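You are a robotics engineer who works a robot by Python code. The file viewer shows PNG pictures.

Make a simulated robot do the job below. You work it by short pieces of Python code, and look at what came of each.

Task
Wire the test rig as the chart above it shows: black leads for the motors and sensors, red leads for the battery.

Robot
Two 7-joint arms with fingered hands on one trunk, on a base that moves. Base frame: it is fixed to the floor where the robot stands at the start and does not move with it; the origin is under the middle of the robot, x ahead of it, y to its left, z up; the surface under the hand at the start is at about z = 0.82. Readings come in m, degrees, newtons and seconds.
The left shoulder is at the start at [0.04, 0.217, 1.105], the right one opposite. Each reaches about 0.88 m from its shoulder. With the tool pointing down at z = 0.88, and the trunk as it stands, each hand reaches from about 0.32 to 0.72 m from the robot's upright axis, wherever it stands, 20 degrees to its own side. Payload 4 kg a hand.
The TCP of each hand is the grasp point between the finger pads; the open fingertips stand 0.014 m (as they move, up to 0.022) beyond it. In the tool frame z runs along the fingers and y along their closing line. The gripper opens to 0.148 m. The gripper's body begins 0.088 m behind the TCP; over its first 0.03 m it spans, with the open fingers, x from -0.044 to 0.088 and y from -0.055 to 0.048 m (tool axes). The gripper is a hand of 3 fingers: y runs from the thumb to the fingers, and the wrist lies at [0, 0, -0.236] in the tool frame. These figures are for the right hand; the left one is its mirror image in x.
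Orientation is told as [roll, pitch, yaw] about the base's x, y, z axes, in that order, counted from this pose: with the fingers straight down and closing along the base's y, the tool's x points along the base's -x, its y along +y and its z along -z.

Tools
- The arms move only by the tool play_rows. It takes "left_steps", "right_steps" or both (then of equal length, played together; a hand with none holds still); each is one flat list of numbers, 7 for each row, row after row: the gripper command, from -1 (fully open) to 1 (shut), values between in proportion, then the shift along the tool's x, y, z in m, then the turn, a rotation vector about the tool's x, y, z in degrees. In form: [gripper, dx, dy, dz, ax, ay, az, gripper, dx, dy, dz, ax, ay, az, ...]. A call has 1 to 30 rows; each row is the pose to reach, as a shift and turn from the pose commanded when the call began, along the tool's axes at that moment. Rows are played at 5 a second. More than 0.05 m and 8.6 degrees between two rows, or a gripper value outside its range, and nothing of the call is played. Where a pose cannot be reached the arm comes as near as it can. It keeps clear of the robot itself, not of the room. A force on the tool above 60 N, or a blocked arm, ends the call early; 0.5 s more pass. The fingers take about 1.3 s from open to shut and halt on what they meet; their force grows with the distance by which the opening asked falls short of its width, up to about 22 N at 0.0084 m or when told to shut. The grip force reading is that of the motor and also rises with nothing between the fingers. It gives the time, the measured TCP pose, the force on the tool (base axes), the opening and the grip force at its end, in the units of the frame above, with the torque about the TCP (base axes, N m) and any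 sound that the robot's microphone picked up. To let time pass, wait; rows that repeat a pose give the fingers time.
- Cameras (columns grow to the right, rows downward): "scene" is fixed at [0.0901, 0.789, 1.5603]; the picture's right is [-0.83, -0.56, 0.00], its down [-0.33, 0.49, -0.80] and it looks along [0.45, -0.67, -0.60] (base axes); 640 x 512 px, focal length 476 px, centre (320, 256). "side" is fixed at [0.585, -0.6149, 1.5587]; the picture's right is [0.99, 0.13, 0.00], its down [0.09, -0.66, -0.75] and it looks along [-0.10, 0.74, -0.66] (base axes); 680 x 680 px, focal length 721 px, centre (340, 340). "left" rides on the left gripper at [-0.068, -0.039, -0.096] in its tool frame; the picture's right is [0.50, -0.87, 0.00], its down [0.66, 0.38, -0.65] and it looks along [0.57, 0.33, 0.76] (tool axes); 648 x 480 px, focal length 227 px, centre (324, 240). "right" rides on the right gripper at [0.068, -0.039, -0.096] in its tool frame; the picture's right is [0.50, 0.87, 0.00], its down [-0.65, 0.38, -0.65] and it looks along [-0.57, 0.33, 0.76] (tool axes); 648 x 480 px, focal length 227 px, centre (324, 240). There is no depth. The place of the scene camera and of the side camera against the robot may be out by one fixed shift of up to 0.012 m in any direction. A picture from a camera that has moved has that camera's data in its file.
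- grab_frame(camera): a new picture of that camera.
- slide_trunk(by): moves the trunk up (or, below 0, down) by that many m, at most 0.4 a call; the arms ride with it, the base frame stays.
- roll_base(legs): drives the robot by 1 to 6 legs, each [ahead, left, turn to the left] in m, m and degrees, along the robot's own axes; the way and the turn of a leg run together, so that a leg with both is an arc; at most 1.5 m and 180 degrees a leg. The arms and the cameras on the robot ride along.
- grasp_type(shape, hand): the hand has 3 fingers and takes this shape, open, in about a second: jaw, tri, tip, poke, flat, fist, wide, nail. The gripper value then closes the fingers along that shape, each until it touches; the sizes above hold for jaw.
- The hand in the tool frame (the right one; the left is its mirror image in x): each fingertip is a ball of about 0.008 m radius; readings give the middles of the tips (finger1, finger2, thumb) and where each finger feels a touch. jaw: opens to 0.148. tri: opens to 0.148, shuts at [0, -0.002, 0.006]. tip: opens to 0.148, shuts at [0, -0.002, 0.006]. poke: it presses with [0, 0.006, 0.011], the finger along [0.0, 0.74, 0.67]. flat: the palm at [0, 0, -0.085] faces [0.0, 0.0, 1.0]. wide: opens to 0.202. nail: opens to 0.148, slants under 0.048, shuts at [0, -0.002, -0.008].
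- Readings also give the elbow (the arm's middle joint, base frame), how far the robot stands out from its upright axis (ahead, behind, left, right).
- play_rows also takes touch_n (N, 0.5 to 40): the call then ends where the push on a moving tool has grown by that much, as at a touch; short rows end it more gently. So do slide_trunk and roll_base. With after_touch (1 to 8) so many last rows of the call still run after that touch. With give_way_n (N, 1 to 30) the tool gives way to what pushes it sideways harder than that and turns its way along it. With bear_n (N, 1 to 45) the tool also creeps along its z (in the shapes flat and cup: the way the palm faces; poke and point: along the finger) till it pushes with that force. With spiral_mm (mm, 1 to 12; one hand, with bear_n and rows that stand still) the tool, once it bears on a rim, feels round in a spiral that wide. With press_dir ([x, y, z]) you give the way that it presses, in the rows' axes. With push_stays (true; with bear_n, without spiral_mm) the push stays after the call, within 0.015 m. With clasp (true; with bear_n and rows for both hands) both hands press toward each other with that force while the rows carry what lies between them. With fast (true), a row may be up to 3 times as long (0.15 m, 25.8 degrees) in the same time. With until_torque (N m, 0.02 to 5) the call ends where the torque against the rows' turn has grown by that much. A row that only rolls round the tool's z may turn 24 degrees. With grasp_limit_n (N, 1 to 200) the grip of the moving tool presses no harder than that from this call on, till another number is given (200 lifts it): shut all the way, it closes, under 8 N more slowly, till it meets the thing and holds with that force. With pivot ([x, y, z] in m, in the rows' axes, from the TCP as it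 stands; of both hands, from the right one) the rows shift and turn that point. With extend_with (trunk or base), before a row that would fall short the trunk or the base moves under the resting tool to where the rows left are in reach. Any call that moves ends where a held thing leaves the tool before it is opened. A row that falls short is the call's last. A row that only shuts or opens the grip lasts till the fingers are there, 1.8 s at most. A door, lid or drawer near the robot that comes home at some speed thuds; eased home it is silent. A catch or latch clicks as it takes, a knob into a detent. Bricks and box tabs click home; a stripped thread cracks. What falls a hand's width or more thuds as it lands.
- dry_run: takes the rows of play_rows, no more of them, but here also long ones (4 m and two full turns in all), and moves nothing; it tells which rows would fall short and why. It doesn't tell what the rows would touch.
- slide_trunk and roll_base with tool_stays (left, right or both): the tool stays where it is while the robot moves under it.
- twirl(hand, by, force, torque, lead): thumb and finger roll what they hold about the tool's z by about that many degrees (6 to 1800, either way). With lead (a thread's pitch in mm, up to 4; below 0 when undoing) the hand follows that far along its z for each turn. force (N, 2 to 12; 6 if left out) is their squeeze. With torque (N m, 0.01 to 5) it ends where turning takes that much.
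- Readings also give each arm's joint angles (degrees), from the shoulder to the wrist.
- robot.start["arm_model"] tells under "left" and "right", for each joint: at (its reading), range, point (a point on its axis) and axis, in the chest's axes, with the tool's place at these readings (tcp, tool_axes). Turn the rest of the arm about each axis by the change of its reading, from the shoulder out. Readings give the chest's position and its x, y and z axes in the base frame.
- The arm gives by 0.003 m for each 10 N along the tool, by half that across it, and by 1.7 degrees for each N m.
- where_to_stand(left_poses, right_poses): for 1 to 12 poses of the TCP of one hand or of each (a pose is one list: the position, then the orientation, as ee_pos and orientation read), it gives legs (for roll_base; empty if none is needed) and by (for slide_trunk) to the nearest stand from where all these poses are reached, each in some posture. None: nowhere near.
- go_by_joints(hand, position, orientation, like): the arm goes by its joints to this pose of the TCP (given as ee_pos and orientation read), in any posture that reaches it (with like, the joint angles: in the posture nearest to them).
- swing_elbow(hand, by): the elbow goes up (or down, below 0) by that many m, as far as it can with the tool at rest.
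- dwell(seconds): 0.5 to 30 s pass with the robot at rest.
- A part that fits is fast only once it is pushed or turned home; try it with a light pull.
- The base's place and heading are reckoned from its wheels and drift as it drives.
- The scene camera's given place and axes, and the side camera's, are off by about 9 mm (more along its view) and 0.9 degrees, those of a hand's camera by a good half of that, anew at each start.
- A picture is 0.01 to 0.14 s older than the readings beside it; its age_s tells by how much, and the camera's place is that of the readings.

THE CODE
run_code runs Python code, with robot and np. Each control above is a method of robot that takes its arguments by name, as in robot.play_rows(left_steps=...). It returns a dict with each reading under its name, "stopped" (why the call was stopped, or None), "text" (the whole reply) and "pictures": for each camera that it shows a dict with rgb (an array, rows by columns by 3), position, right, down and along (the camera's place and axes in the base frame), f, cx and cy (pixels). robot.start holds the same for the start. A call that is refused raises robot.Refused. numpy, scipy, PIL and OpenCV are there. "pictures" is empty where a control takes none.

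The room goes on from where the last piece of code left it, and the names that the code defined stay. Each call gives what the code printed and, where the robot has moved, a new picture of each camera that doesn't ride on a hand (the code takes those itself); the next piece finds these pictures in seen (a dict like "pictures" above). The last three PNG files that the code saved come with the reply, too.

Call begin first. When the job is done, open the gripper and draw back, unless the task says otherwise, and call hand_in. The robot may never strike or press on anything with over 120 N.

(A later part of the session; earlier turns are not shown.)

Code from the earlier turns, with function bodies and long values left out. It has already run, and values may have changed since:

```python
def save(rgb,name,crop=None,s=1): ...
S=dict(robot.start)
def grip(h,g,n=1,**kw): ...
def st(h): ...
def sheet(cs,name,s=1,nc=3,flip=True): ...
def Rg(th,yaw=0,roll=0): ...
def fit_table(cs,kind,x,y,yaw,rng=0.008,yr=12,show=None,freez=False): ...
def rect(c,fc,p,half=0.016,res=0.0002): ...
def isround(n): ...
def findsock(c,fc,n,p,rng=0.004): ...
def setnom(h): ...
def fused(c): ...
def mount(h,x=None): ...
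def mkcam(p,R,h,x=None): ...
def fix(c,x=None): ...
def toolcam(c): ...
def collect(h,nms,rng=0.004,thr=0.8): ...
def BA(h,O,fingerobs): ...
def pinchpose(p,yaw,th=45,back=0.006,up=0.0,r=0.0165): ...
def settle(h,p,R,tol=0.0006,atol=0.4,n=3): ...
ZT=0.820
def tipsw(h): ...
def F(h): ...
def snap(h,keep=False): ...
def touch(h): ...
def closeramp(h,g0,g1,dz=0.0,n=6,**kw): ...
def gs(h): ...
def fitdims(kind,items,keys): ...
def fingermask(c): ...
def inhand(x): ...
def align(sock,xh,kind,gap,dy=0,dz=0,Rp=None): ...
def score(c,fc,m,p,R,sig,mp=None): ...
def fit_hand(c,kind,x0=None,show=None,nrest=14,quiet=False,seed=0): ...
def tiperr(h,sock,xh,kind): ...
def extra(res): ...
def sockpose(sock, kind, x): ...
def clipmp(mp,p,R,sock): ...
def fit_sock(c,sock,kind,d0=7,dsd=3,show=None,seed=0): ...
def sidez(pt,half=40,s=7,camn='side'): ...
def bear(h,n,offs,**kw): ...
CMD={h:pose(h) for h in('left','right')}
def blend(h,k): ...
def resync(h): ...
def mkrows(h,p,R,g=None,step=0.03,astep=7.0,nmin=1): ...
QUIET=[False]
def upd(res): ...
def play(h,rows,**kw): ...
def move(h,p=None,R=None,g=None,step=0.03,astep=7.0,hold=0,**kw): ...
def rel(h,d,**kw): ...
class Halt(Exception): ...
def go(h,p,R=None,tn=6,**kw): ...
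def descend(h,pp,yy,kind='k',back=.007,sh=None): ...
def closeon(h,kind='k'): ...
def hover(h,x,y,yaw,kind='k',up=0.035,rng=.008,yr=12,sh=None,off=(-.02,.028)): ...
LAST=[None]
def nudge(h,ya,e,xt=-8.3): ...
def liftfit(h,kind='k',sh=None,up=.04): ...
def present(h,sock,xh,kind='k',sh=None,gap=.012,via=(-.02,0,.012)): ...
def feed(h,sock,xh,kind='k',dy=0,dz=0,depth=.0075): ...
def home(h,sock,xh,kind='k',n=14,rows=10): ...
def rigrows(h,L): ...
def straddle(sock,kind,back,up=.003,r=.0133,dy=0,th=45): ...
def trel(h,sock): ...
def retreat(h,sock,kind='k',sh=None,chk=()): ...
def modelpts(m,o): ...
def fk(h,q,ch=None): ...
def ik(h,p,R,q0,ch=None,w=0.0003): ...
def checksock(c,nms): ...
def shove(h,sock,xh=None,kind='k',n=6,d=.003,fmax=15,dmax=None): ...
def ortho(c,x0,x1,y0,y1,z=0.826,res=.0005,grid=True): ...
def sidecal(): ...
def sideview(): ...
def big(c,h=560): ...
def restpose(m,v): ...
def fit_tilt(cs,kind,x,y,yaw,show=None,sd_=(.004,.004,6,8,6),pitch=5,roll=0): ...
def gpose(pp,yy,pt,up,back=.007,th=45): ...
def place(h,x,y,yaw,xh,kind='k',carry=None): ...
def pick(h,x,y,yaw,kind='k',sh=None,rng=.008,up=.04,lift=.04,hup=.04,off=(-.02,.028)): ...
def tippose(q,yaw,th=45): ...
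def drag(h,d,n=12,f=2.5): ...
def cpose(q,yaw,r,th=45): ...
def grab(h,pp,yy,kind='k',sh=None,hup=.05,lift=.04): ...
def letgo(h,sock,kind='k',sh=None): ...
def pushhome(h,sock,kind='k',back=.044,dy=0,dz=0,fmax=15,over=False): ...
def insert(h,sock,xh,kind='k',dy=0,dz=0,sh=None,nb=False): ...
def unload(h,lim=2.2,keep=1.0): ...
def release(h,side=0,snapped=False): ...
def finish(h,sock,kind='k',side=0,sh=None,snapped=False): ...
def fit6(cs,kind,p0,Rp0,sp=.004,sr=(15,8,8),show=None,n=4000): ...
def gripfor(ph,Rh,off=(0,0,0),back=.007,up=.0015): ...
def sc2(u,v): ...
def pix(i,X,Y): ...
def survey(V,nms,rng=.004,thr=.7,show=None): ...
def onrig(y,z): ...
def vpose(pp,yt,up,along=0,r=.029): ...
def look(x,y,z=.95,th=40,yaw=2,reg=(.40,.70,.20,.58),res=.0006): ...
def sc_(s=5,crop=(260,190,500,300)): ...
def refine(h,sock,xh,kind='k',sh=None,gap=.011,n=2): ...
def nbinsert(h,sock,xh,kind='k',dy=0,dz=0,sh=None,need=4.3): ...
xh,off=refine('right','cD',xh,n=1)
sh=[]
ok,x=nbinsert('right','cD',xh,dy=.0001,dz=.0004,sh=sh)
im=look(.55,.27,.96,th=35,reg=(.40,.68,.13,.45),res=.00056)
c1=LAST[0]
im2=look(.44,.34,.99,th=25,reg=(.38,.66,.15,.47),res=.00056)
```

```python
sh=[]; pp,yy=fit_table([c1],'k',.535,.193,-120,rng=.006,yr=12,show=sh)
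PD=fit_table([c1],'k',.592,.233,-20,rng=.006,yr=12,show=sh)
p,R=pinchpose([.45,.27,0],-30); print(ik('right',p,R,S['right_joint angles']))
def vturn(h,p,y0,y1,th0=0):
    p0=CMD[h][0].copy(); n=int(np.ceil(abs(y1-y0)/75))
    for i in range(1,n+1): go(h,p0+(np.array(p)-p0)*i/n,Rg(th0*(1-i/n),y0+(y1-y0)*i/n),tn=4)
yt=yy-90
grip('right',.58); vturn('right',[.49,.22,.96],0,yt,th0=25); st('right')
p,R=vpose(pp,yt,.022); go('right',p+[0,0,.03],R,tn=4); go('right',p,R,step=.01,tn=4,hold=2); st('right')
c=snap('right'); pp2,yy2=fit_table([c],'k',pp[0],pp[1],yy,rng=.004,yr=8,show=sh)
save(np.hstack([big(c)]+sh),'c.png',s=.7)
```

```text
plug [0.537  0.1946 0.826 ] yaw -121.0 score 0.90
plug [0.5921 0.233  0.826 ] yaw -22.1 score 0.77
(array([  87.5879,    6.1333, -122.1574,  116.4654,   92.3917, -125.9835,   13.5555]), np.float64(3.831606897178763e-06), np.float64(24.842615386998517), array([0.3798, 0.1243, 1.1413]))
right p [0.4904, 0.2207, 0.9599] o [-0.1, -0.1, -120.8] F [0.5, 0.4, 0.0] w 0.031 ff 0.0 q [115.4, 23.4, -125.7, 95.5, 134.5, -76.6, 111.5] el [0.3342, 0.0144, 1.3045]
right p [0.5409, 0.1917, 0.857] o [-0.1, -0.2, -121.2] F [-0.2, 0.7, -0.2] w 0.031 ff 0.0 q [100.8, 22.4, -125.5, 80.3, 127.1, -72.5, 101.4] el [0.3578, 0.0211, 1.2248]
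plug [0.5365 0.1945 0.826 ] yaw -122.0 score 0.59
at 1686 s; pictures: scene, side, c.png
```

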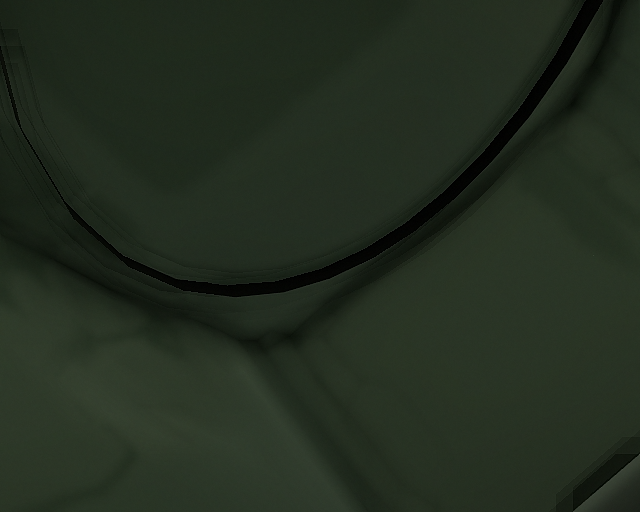

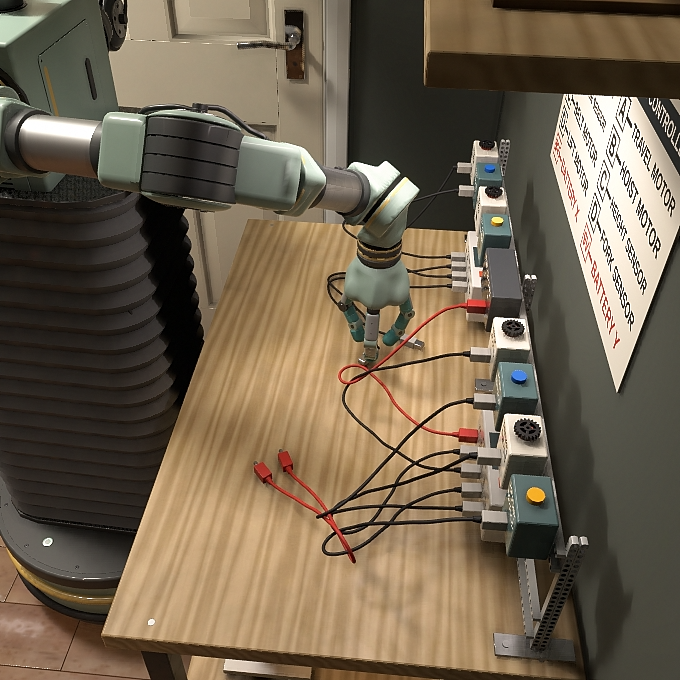

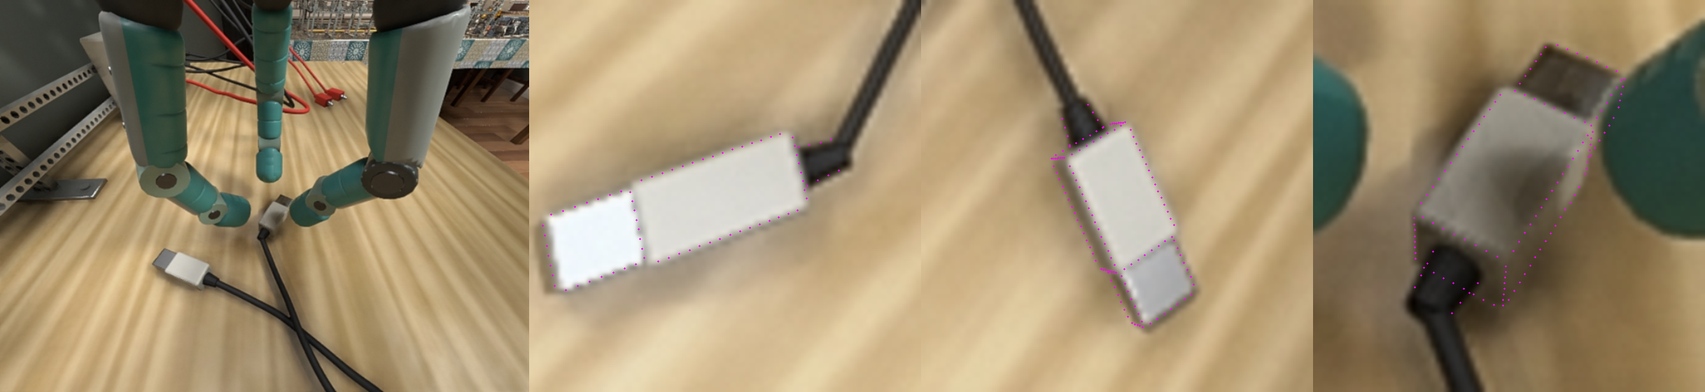

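```python
def vgrab(h,pp,yt,lift=.02):
    p,R=vpose(pp,yt,-.001); QUIET[0]=True; move(h,p,R,step=.002,touch_n=2.5); QUIET[0]=False
    print((tipsw(h)-[*pp[:2],ZT]).round(4).tolist(),F(h),touch(h))
    play(h,[[g,0,0,0,0,0,0] for g in(.6,.63,.66,.69,.72,.75,.78,.82,.86,.86)])
    res=rel(h,[0,0,lift],step=.004,touch_n=4,hold=1); gs(h)
    if S[h+'_width']<.012 or res.get('stopped'): raise Halt('vgrab')
def vdrop(h):
    p=CMD[h][0].copy(); p[2]=ZT+.0082+.006+.008; go(h,p,tn=3,step=.006)
    QUIET[0]=True; rel(h,[0,0,-.009],step=.002,touch_n=2.5)
    play(h,[[g,0,0,0,0,0,0] for g in(.78,.72,.68,.64,.6,.58,.58,.58)]); QUIET[0]=False; gs(h)
    rel(h,[0,0,.035],step=.008,hold=1)
vgrab('right',pp2,yt,lift=.035)
z=CMD['right'][0][2]
go('right',np.array([.45,.20,z]),Rg(0,yt+35),tn=4,step=.012); print(F('right'),S['right_width'])
go('right',np.array([.40,.25,z]),Rg(0,yt+85),tn=4,step=.012); print(F('right'),S['right_width'])
go('right',np.array([.445,.275,z-.015]),Rg(0,yt+125),tn=4,step=.012,hold=1); print(F('right'),S['right_width'])
save(big(snap('right')),'a.png',s=.8)
```

```text
[[0.0252, 0.0075, 0.0094], [0.0042, -0.0267, 0.0094], [-0.0152, 0.0081, 0.0088]] [-0.8 -0.6  1.1] ['right_touch: [-, [-0.0174, 0.014, 0.0144], -]']
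w 0.0231 ff 15.2 F [-0.7  0.6  0.9] tips [[0.01, 0.0062, 0.0031], [-0.01, 0.0067, 0.0031], [0.0003, -0.0187, 0.0041]] ['right_touch: [[0.0088, -0.0007, 0.0039], [-0.0086, 0.0023, 0.0039], [0.0011, -0.0136, 0.0039]]']
[-0.1  0.4  0. ] 0.0233
[-0.1  0.1  0.5] 0.0233
[ 0.  -0.1  0.5] 0.0233
at 1704 s; pictures: scene, side, a.png
```

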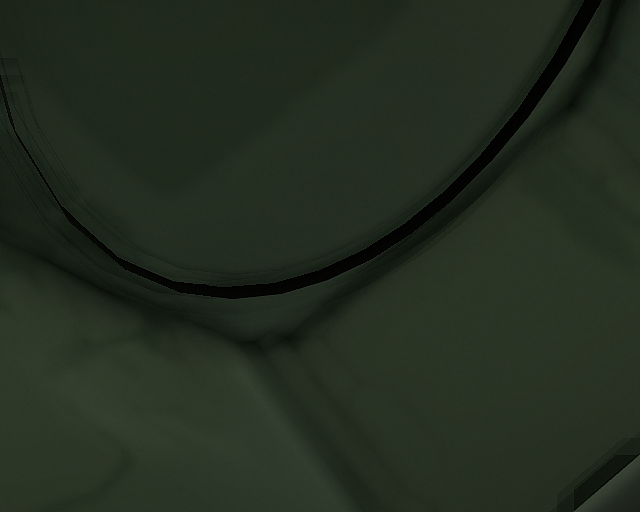

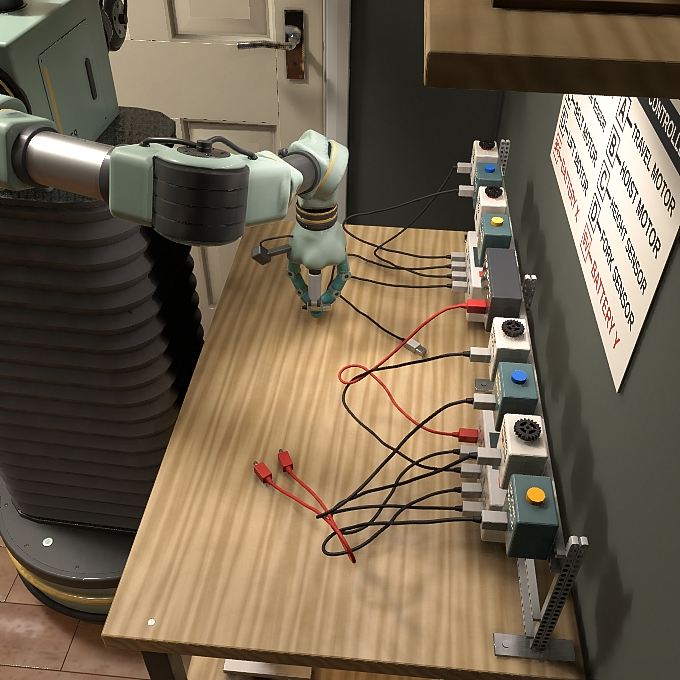

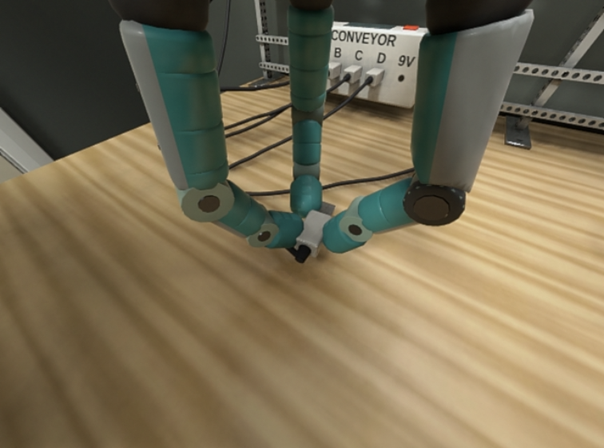

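```python
for yw in(-50,-65):
    p,R=pinchpose([.46,.26,0],yw); print(ik('right',p,R,[87,6,-122,116,92,-126,13]))
go('right',np.array([.465,.26,z-.015]),Rg(0,yt+68),tn=4,step=.012); vdrop('right')
c=snap('right'); sh=[]; PB=fit_table([c],'k',.463,.257,-54,rng=.01,yr=24,show=sh)
save(np.hstack([big(c)]+sh),'b.png',s=.8)
vturn('right',[.53,.27,.96],yt+68,-20)
im=look(.56,.26,.95,th=40,yaw=-20,reg=(.40,.68,.13,.45),res=.00056); save(im,'c.png'); st('right')
```

```text
(array([  87.9277,    1.7713, -120.7051,  102.8071,  107.4678, -127.6378,   22.5586]), np.float64(1.3831370777929375e-06), np.float64(24.77131886918038), array([0.3795, 0.1512, 1.1455]))
(array([  84.073 ,    0.2685, -114.9204,   91.7223,  120.1964, -138.0953,   32.785 ]), np.float64(5.14377083749035e-06), np.float64(23.268499698279616), array([0.3766, 0.1623, 1.1238]))
w 0.0312 ff 0.0 F [0.3 0.  0.8] tips [[0.0135, 0.008, 0.0025], [-0.0138, 0.0085, 0.0033], [-0.0003, -0.0234, 0.0052]] ['right_touch: [-, -, [-0.0017, -0.025, 0.0144]]']
plug [0.458  0.2601 0.826 ] yaw -47.3 score 0.56
right p [np.float64(0.5608968680657669), np.float64(0.2595624528866757), np.float64(0.9509830786056446)] o [np.float64(-40.12455621764656), np.float64(0.062212045413539654), np.float64(69.8789338461575)] F [-0.7, 0.9, -0.1] w 0.0255 ff 0.0 q [93.4, 19.8, -101.9, 106.7, 88.1, -112.0, -33.9] el [0.366, 0.039, 1.1881]
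at 1720 s; pictures: scene, side, b.png, c.png
```

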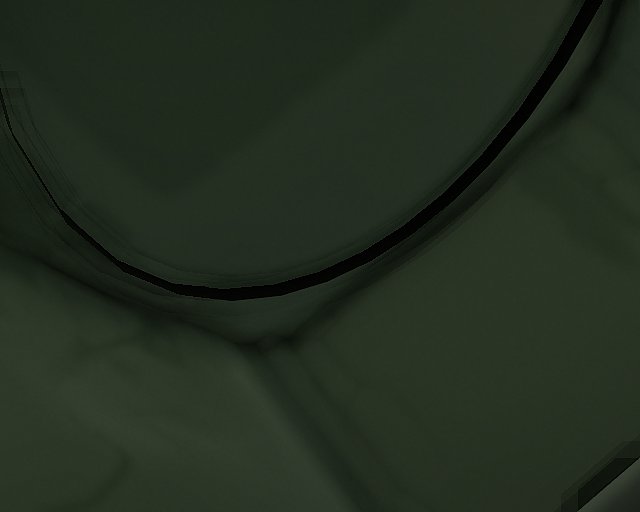

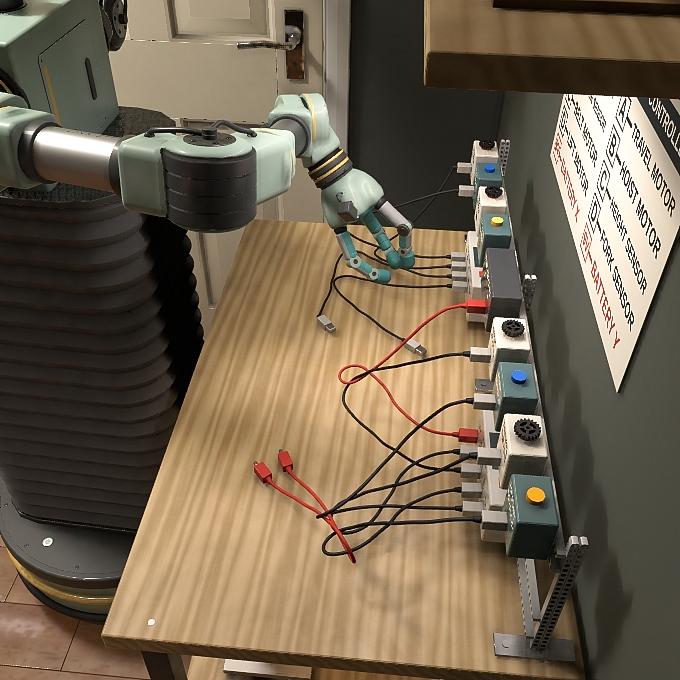

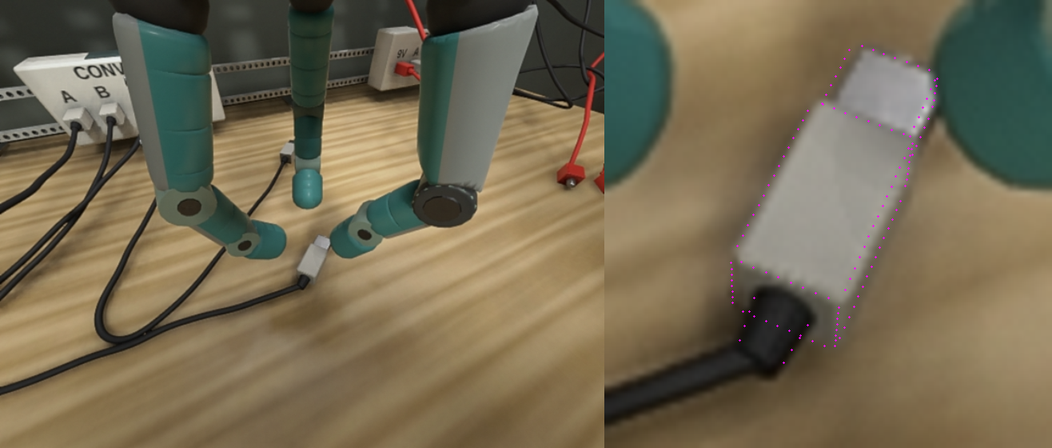

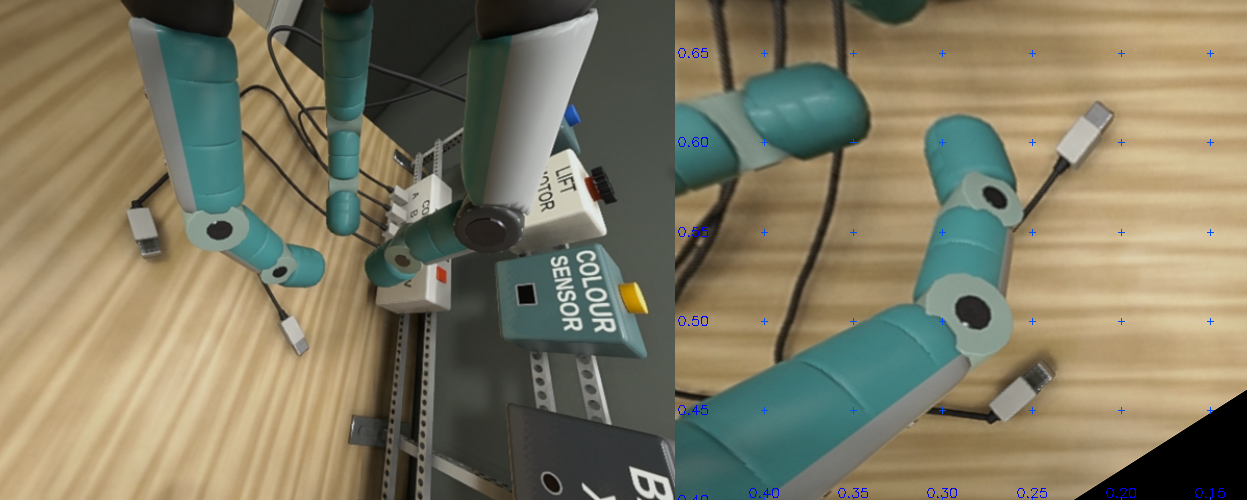

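```python
sh=[]; xh=pick('right',.600,.224,-35,sh=sh,rng=.006)
go('right',np.array([.58,.26,.95]),Rg(45,-15),tn=4,step=.012); print(F('right'))
go('right',np.array([.60,.335,1.0]),Rg(42,0),tn=4,step=.012); print(F('right'))
xh=present('right','lift',xh,sh=sh); print(F('right'))
xh,off=refine('right','lift',xh,n=1)
save(np.hstack(sh),'a.png',s=.7)
```

```text
plug [0.5995 0.2236 0.826 ] yaw -38.6 score 0.72
plug [0.599  0.2237 0.826 ] yaw -38.4 score 0.56
finger z [0.0084 0.0087] mid rel plug [-7.8  0.7  2.5] F [-0.7 -0.9  2. ] ['right_touch: [[0.0141, 0.0131, 0.0147], [-0.0145, 0.0132, 0.0143], -]']
w 0.0204 ff 22.0 F [-0.4  0.1  0.8] tips [[0.0116, 0.0031, 0.0019], [-0.012, 0.0018, 0.0025], [0.0001, -0.0064, 0.0008]] ['right_touch: [[0.0071, 0.0016, 0.0023], [-0.0072, 0.0014, 0.0019], [0.0004, -0.0027, 0.0056]]']
inhand [ 7.3  0.1 -9.7  0.4  4.  -2.4] sd [0.  0.  0.1 0.3 0.2 0. ] sc 0.40 pin [-0.8  0.5 -3.6]
[-0.2  0.2  0.1]
[0.5 0.1 0.3]
inhand [ 6.7 -0.8 -8.1  2.   4.  -1.8] sd [0.  0.  0.  0.1 0.1 0.1] sc 0.38 pin [-1.  -0.5 -3.4]
sock seen [-0.   0.6 -0.4] 0.99 tip [-13.   -0.2   2. ] q [91.0, 15.6, -95.2, 95.4, 68.1, -90.0, -69.7]
[-0.3 -0.6 -0.5]
inhand [ 6.9 -0.4 -9.2  1.7  4.  -2.3] sd [0.  0.1 0.1 0.4 0.5 0.3] sc 0.38 pin [-1.  0. -4.]
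seen [0.  0.  0.2] 0.99 tip [-11.5   0.5  -0.2]
at 1748 s; pictures: scene, side, a.png
```

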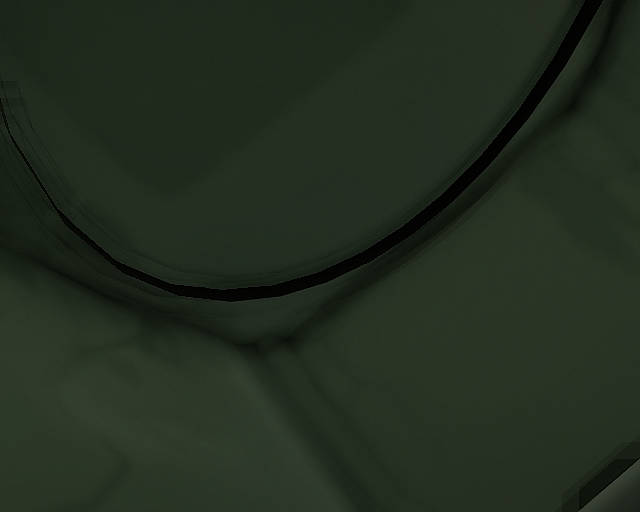

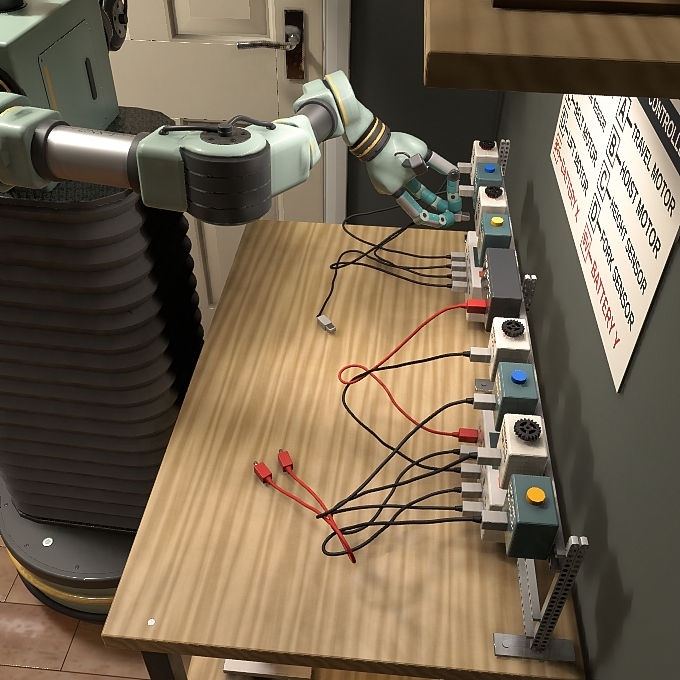

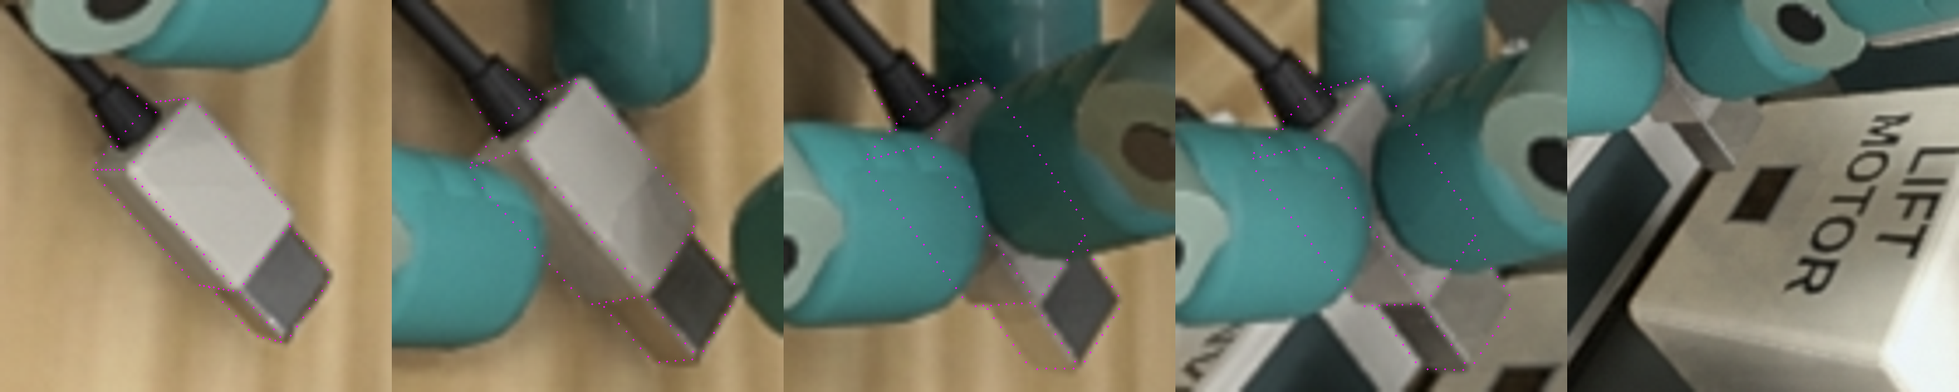

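```python
sh=[]; ok,x=insert('right','lift',xh,dy=0,dz=0,sh=sh); print(ok,x)
if ok or x[0]>4:
    print(finish('right','lift',sh=sh,snapped=ok))
save(np.hstack([big(LAST[0])]+sh),'b.png',s=.8)
```

```text
fed [ 2.6 -1.2 -0.7] F [ 0.  -0.4  0.1] stop
  shove [ 5.3 -0.8 -0.4] [-4.3  0.2  1.1] 0.0198
  shove [ 6.  -0.2  2.1] [-7.2 -0.7  0.5] 0.0196
  shove [ 9.4 -0.1  2. ] [-10.2  -1.1   1.1] 0.0184
>> heard: snap
  shove [13.4  1.1  0.8] [-8.1 -0.2  1.9] 0.0195
insock lift [11.1  0.3  0.5  1.1  1.8  1.9] sd [0.1 0.1 0.1 0.5 0.3 0.1] sc 0.35
True [11.1184  0.2995  0.4668  1.0547  1.77    1.9095]
unloaded F [-2.7  0.7 -1. ]
w 0.0251 ff 0.1 F [ 0.5 -0.3  0.5] tips [[0.0156, 0.0093, 0.005], [-0.016, 0.0079, 0.005], [-0.0008, -0.0169, 0.0042]] []
straddle [[-36.1, -9.5, 2.6], [-35.8, 9.7, 2.8], [-24.4, -0.7, 14.0]] [0.6 0.  0. ]
  shove [-31.8  -0.5   3.7] [0.4 0.7 0.2] 0.0057
  shove [-31.6  -0.5   2.2] [ 0.2 -0.4 -0.2] 0.0069
  shove [-29.9  -0.6   3.2] [-4.1 -1.  -0.3] 0.006
  shove [-29.2   0.2   2.6] [-8.5 -1.9 -0.5] 0.006
insock lift [10.8  0.1  0.4  1.   1.9  1.4] sd [0.7 0.3 0.2 0.  1.5 0.3] sc 0.75
(True, array([10.834 ,  0.092 ,  0.3776,  0.9903,  1.8695,  1.4432]))
at 1774 s; pictures: scene, side, b.png
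```

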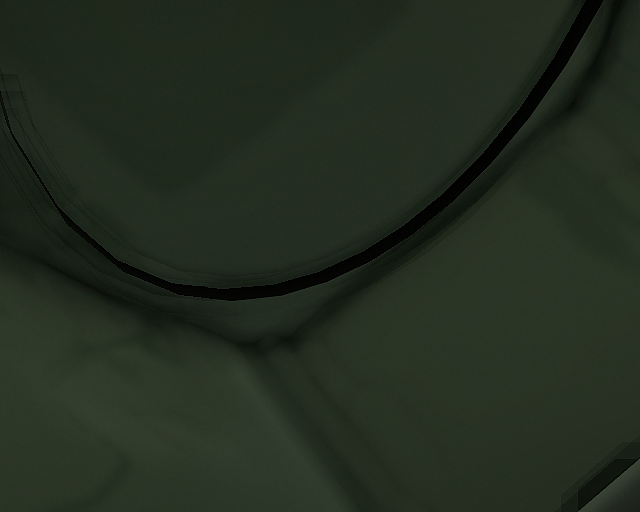

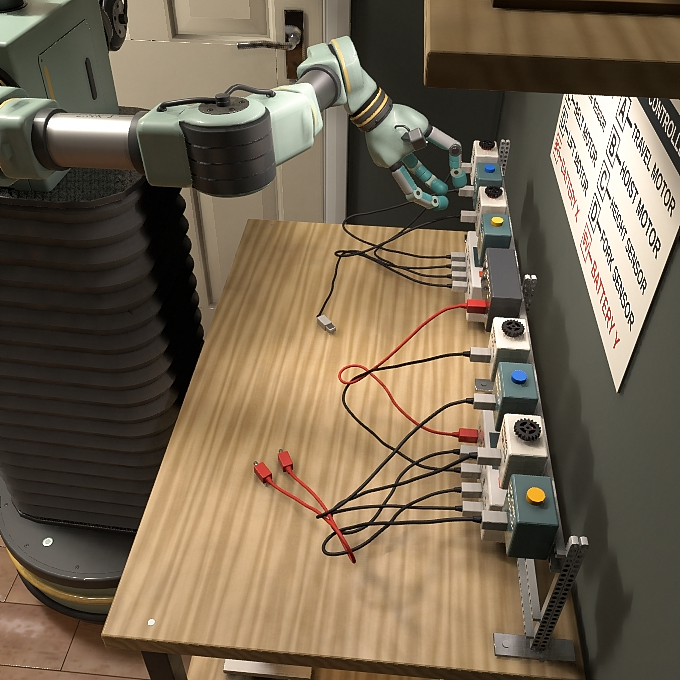

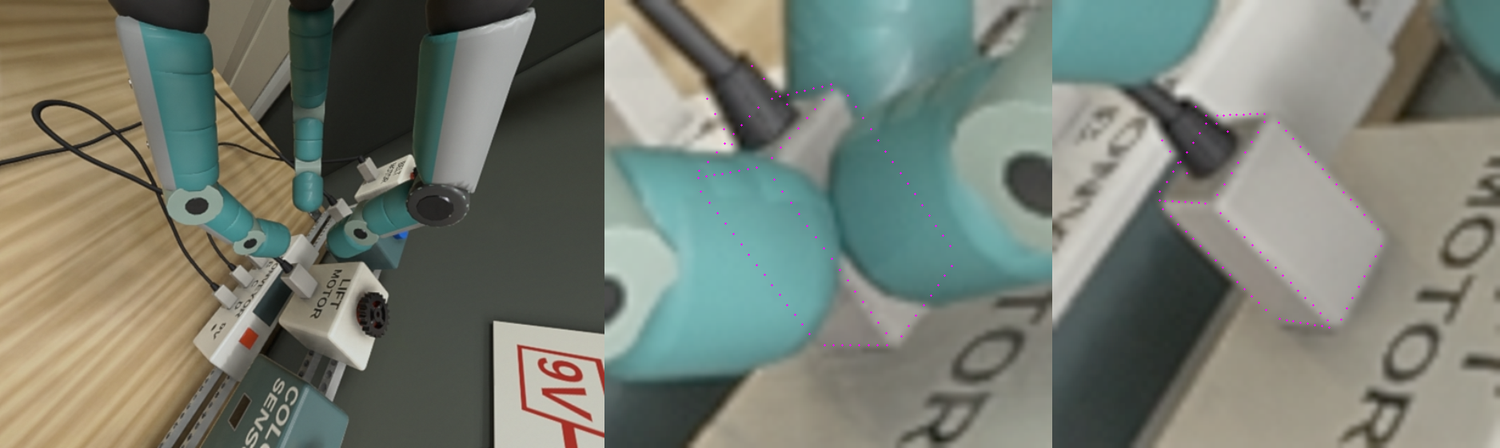

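```python
go('right',np.array([.55,.33,1.06]),Rg(40,0))
go('right',np.array([.45,.14,1.03]),Rg(25,0))
im=look(.42,.02,.96,th=15,yaw=-10,reg=(.34,.62,-.17,.15),res=.00056); c1=LAST[0]; st('right'); save(im,'c.png')
sh=[]; P1=fit_table([c1],'r',.447,-.026,125,rng=.01,yr=18,show=sh); P2=fit_table([c1],'r',.42,-.05,135,rng=.01,yr=18,show=sh)
save(np.hstack(sh),'a.png',s=.6)
q1=S['right_joint angles']
for p_,y_ in [((.43,0,.93),-70),((.447,-.026,.835),-145),((.42,.1,.86),-180),((.54,.22,.84),-235)]:
    q1,e,mg,el=ik('right',np.array(p_),Rg(0,y_),q1); print(q1.round(0),'%.4f'%e,round(mg),el.round(2))
```

```text
right p [np.float64(0.42009411000258645), np.float64(0.019761129888831643), np.float64(0.9597043926515354)] o [np.float64(-14.762758443411713), np.float64(0.08020508914525226), np.float64(80.00115562384462)] F [-1.2, -0.2, 1.3] w 0.0246 ff 0.0 q [98.9, 66.7, -97.6, 124.5, 110.1, -99.8, -81.0] el [0.1832, -0.1855, 1.1947]
plug [ 0.449  -0.0274  0.826 ] yaw 118.4 score 0.85
plug [ 0.4234 -0.0499  0.826 ] yaw 134.5 score 0.82
[ 102.   61. -108.  107.  123.  -98.  -36.] 0.0000 37 [ 0.21 -0.17  1.2 ]
[  94.   59. -116.   98.  112.  -80.   26.] 0.0000 31 [ 0.23 -0.16  1.18]
[ 101.   47. -122.  112.  111.  -77.   85.] 0.0000 25 [ 0.28 -0.11  1.21]
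[  96.   19. -122.   77.  124.  -74.  129.] 0.0000 25 [0.37 0.04 1.2 ]
at 1795 s; pictures: scene, side, c.png, a.png
```

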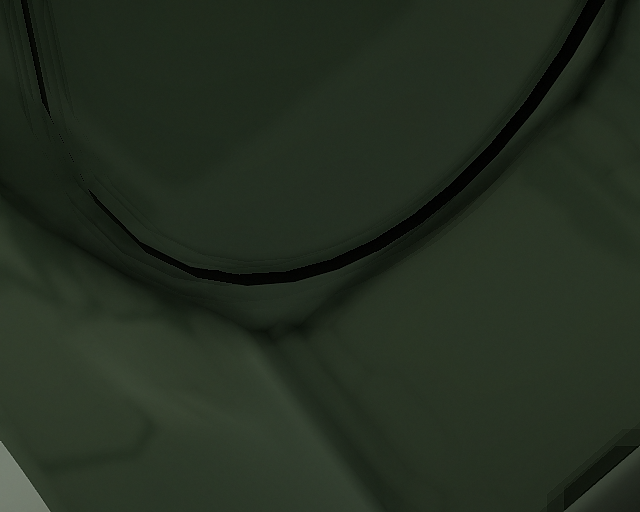

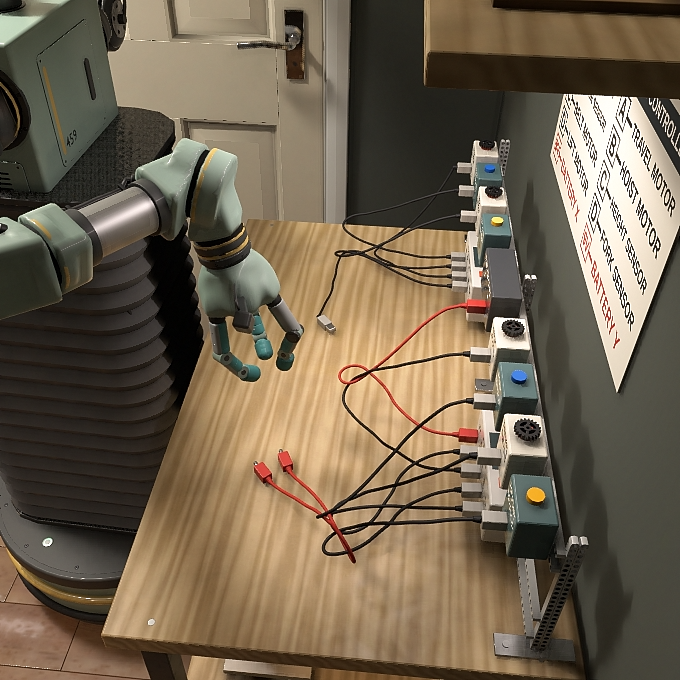

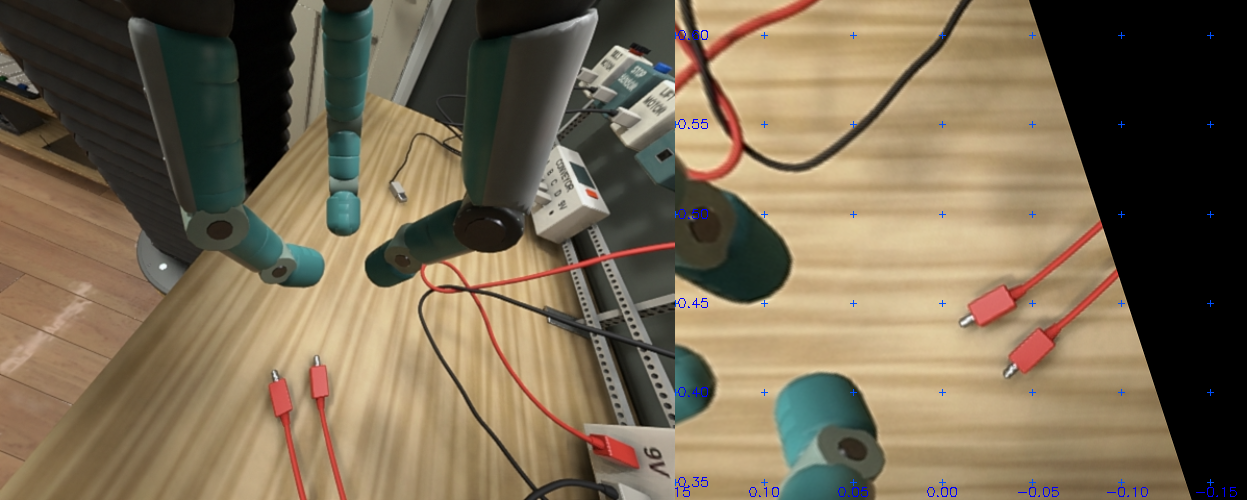

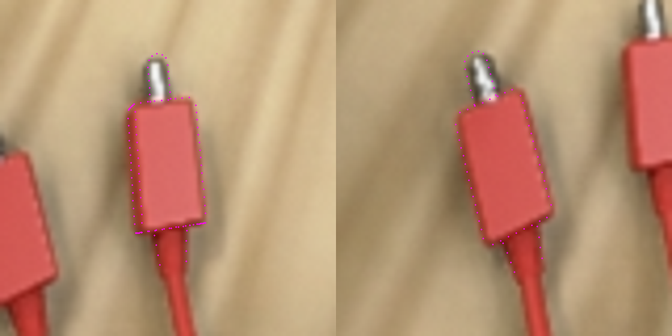

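```python
pp,yy=P1; yt=yy-270
grip('right',.6); vturn('right',[.43,-.01,.94],-10,yt,th0=15)
pq=pp+Rg(0,yt)[:,1]*.002
p,R=vpose(pq,yt,.022); go('right',p,R,step=.01,tn=4,hold=2)
c=snap('right'); sh=[]; pp2,yy2=fit_table([c],'r',pp[0],pp[1],yy,rng=.004,yr=8,show=sh)
vgrab('right',pp2+Rg(0,yt)[:,1]*.0015,yt,lift=.025); z=CMD['right'][0][2]; ims=[]
for p_,d_ in [((.425,.025),0),((.41,.085),-15)]:
    go('right',np.array([*p_,z]),Rg(0,yt+d_),tn=3,step=.01,hold=1); print(F('right'),S['right_width']); ims.append(sc_(3,(200,330,500,600)))
save(np.hstack(ims),'b.png')
```

```text
plug [ 0.4488 -0.0275  0.826 ] yaw 120.7 score 0.61
[[0.0041, 0.0253, 0.0094], [0.023, -0.0095, 0.0089], [-0.0164, -0.0084, 0.0098]] [-0.7 -0.2  0. ] []
w 0.0193 ff 22.3 F [-0.6 -0.6 -0.7] tips [[0.0063, 0.0068, 0.0017], [-0.0085, 0.0081, 0.0028], [-0.0004, -0.0157, 0.0053]] ['right_touch: [[0.004, 0.003, 0.0051], [-0.0036, 0.0059, 0.0025], [0.0016, -0.0121, 0.0054]]']
[0.  0.3 0. ] 0.0193
[ 0.1 -0.3 -0.6] 0.0193
at 1819 s; pictures: scene, side, b.png
```

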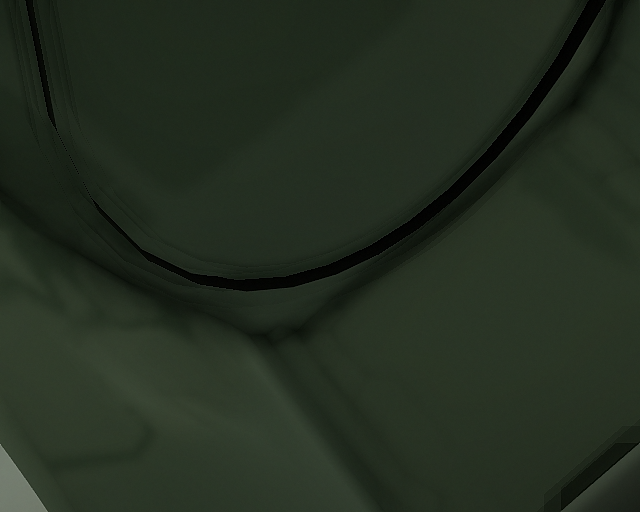

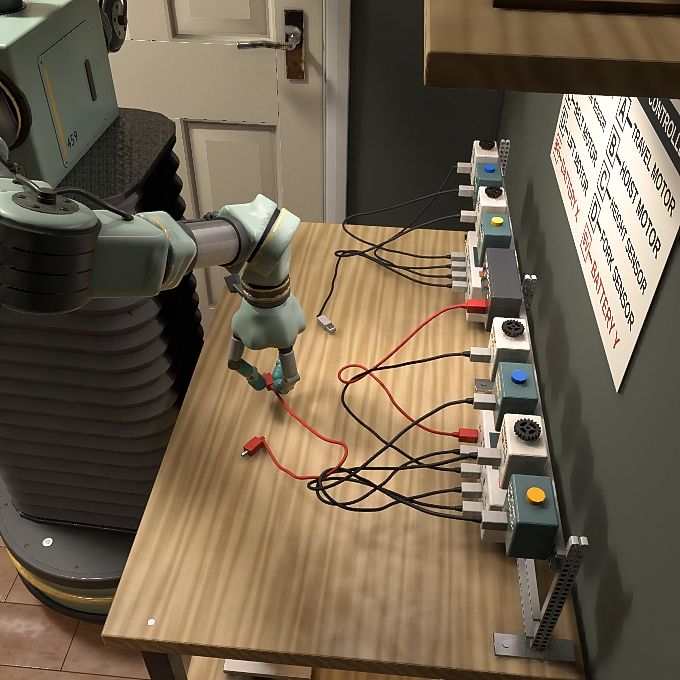

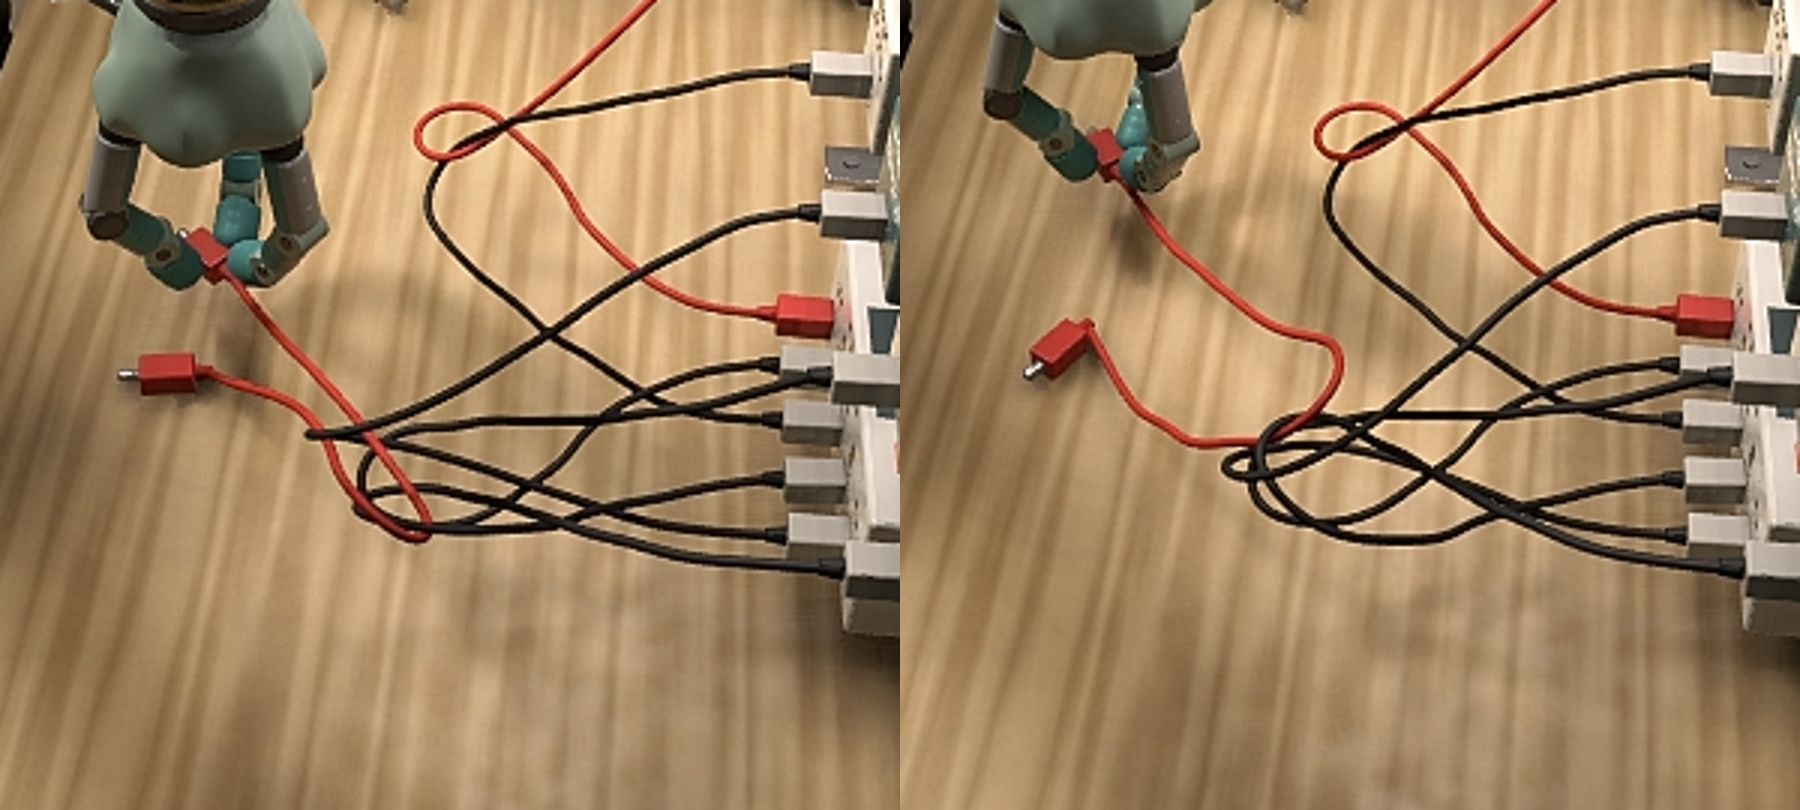

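```python
ims=[]
for p_,d_ in [((.43,.16),-35),((.50,.21),-65),((.56,.235),-88)]:
    go('right',np.array([*p_,z]),Rg(0,yt+d_),tn=3,step=.012,hold=1); print(F('right'),S['right_width']); ims.append(sc_(2,(200,280,500,560)))
vdrop('right')
c=snap('right'); sh=[]; P1=fit_table([c],'r',.557,.237,48,rng=.012,yr=24,show=sh)
save(np.hstack(ims),'a.png'); save(np.hstack([big(c)]+sh),'c.png',s=.8)
```

```text
[ 0.  -0.5 -0.4] 0.0193
[-0.4 -0.6 -0.5] 0.0193
[-1.  -0.3  0.3] 0.0193
w 0.0307 ff 0.0 F [ 0.  -0.7  1.6] tips [[0.0198, 0.0123, 0.0065], [-0.0214, 0.0131, 0.0057], [-0.0003, -0.0238, 0.006]] ['right_touch: [-, [-0.0218, 0.0099, 0.0139], -]']
plug [0.5465 0.2347 0.826 ] yaw 69.0 score 0.16
at 1837 s; pictures: scene, side, a.png, c.png
```

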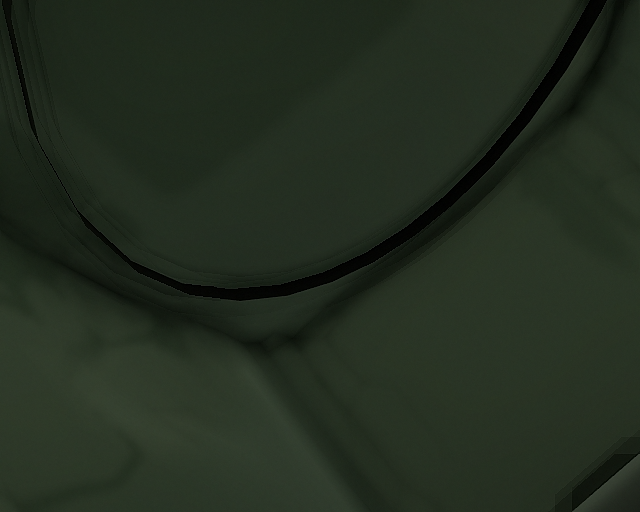

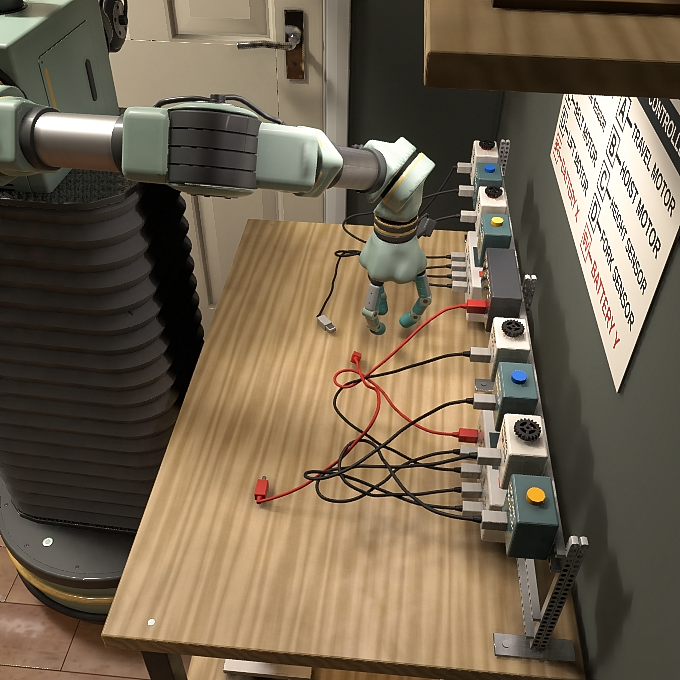

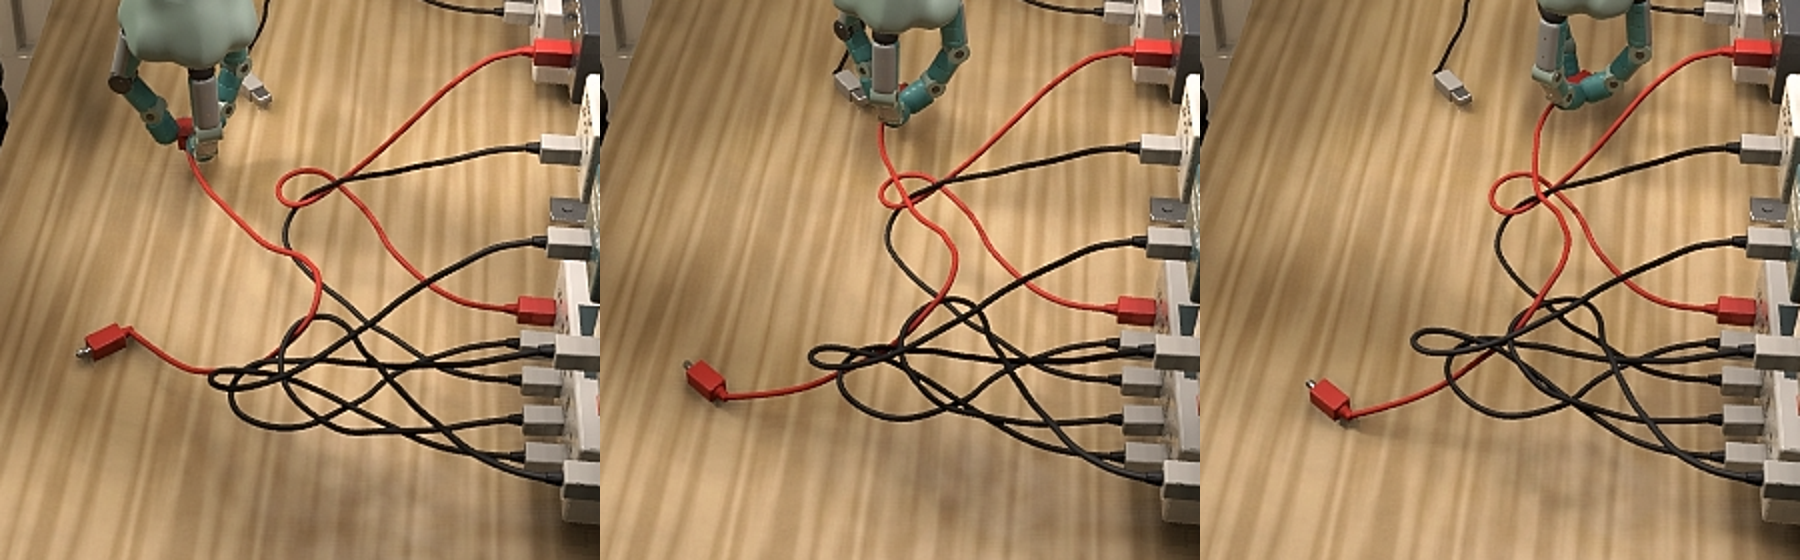

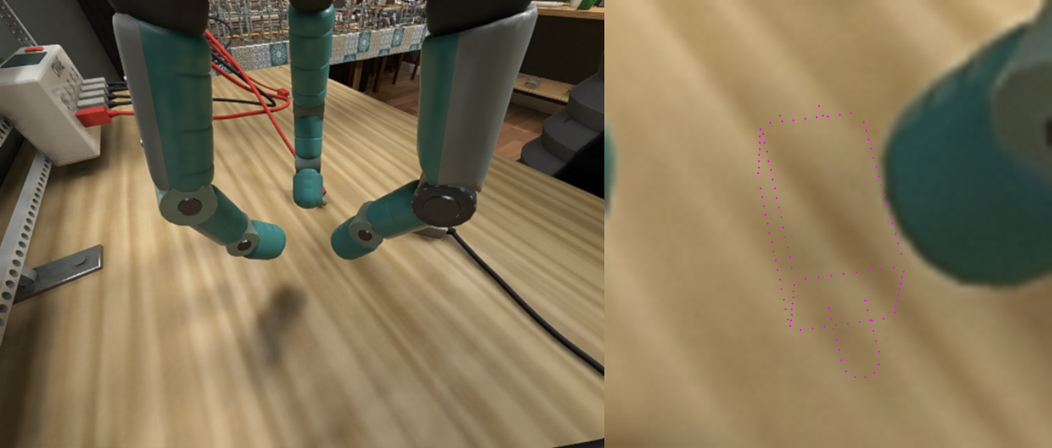

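```python
save(sc_(6,(230,335,500,540)),'a.png')
go('right',np.array([.52,.25,.98]),Rg(0,yt-80),tn=4)
vturn('right',[.46,.16,1.04],yt-80,-10)
ims=[];VS=[]
for p_,th,yw in [((.47,.13,1.03),15,-10),((.46,.0,1.04),15,-10),((.46,-.08,1.03),20,0),((.38,-.04,.97),35,-10)]:
    go('right',np.array(p_),Rg(th,yw),hold=2,g=.4); VS.append(snap('right')); print(S['right_joint angles'])
sheet(VS,'b.png',s=1.4,nc=2)
```

```text
[87.2, 44.1, -68.1, 114.8, 131.4, -134.5, -53.5]
[82.2, 60.4, -59.6, 112.0, 131.5, -133.9, -73.5]
[65.3, 69.1, -41.3, 108.0, 121.2, -124.3, -105.6]
[40.5, 85.5, -39.7, 142.2, 84.6, -93.7, -84.7]
at 1868 s; pictures: scene, side, a.png, b.png
```

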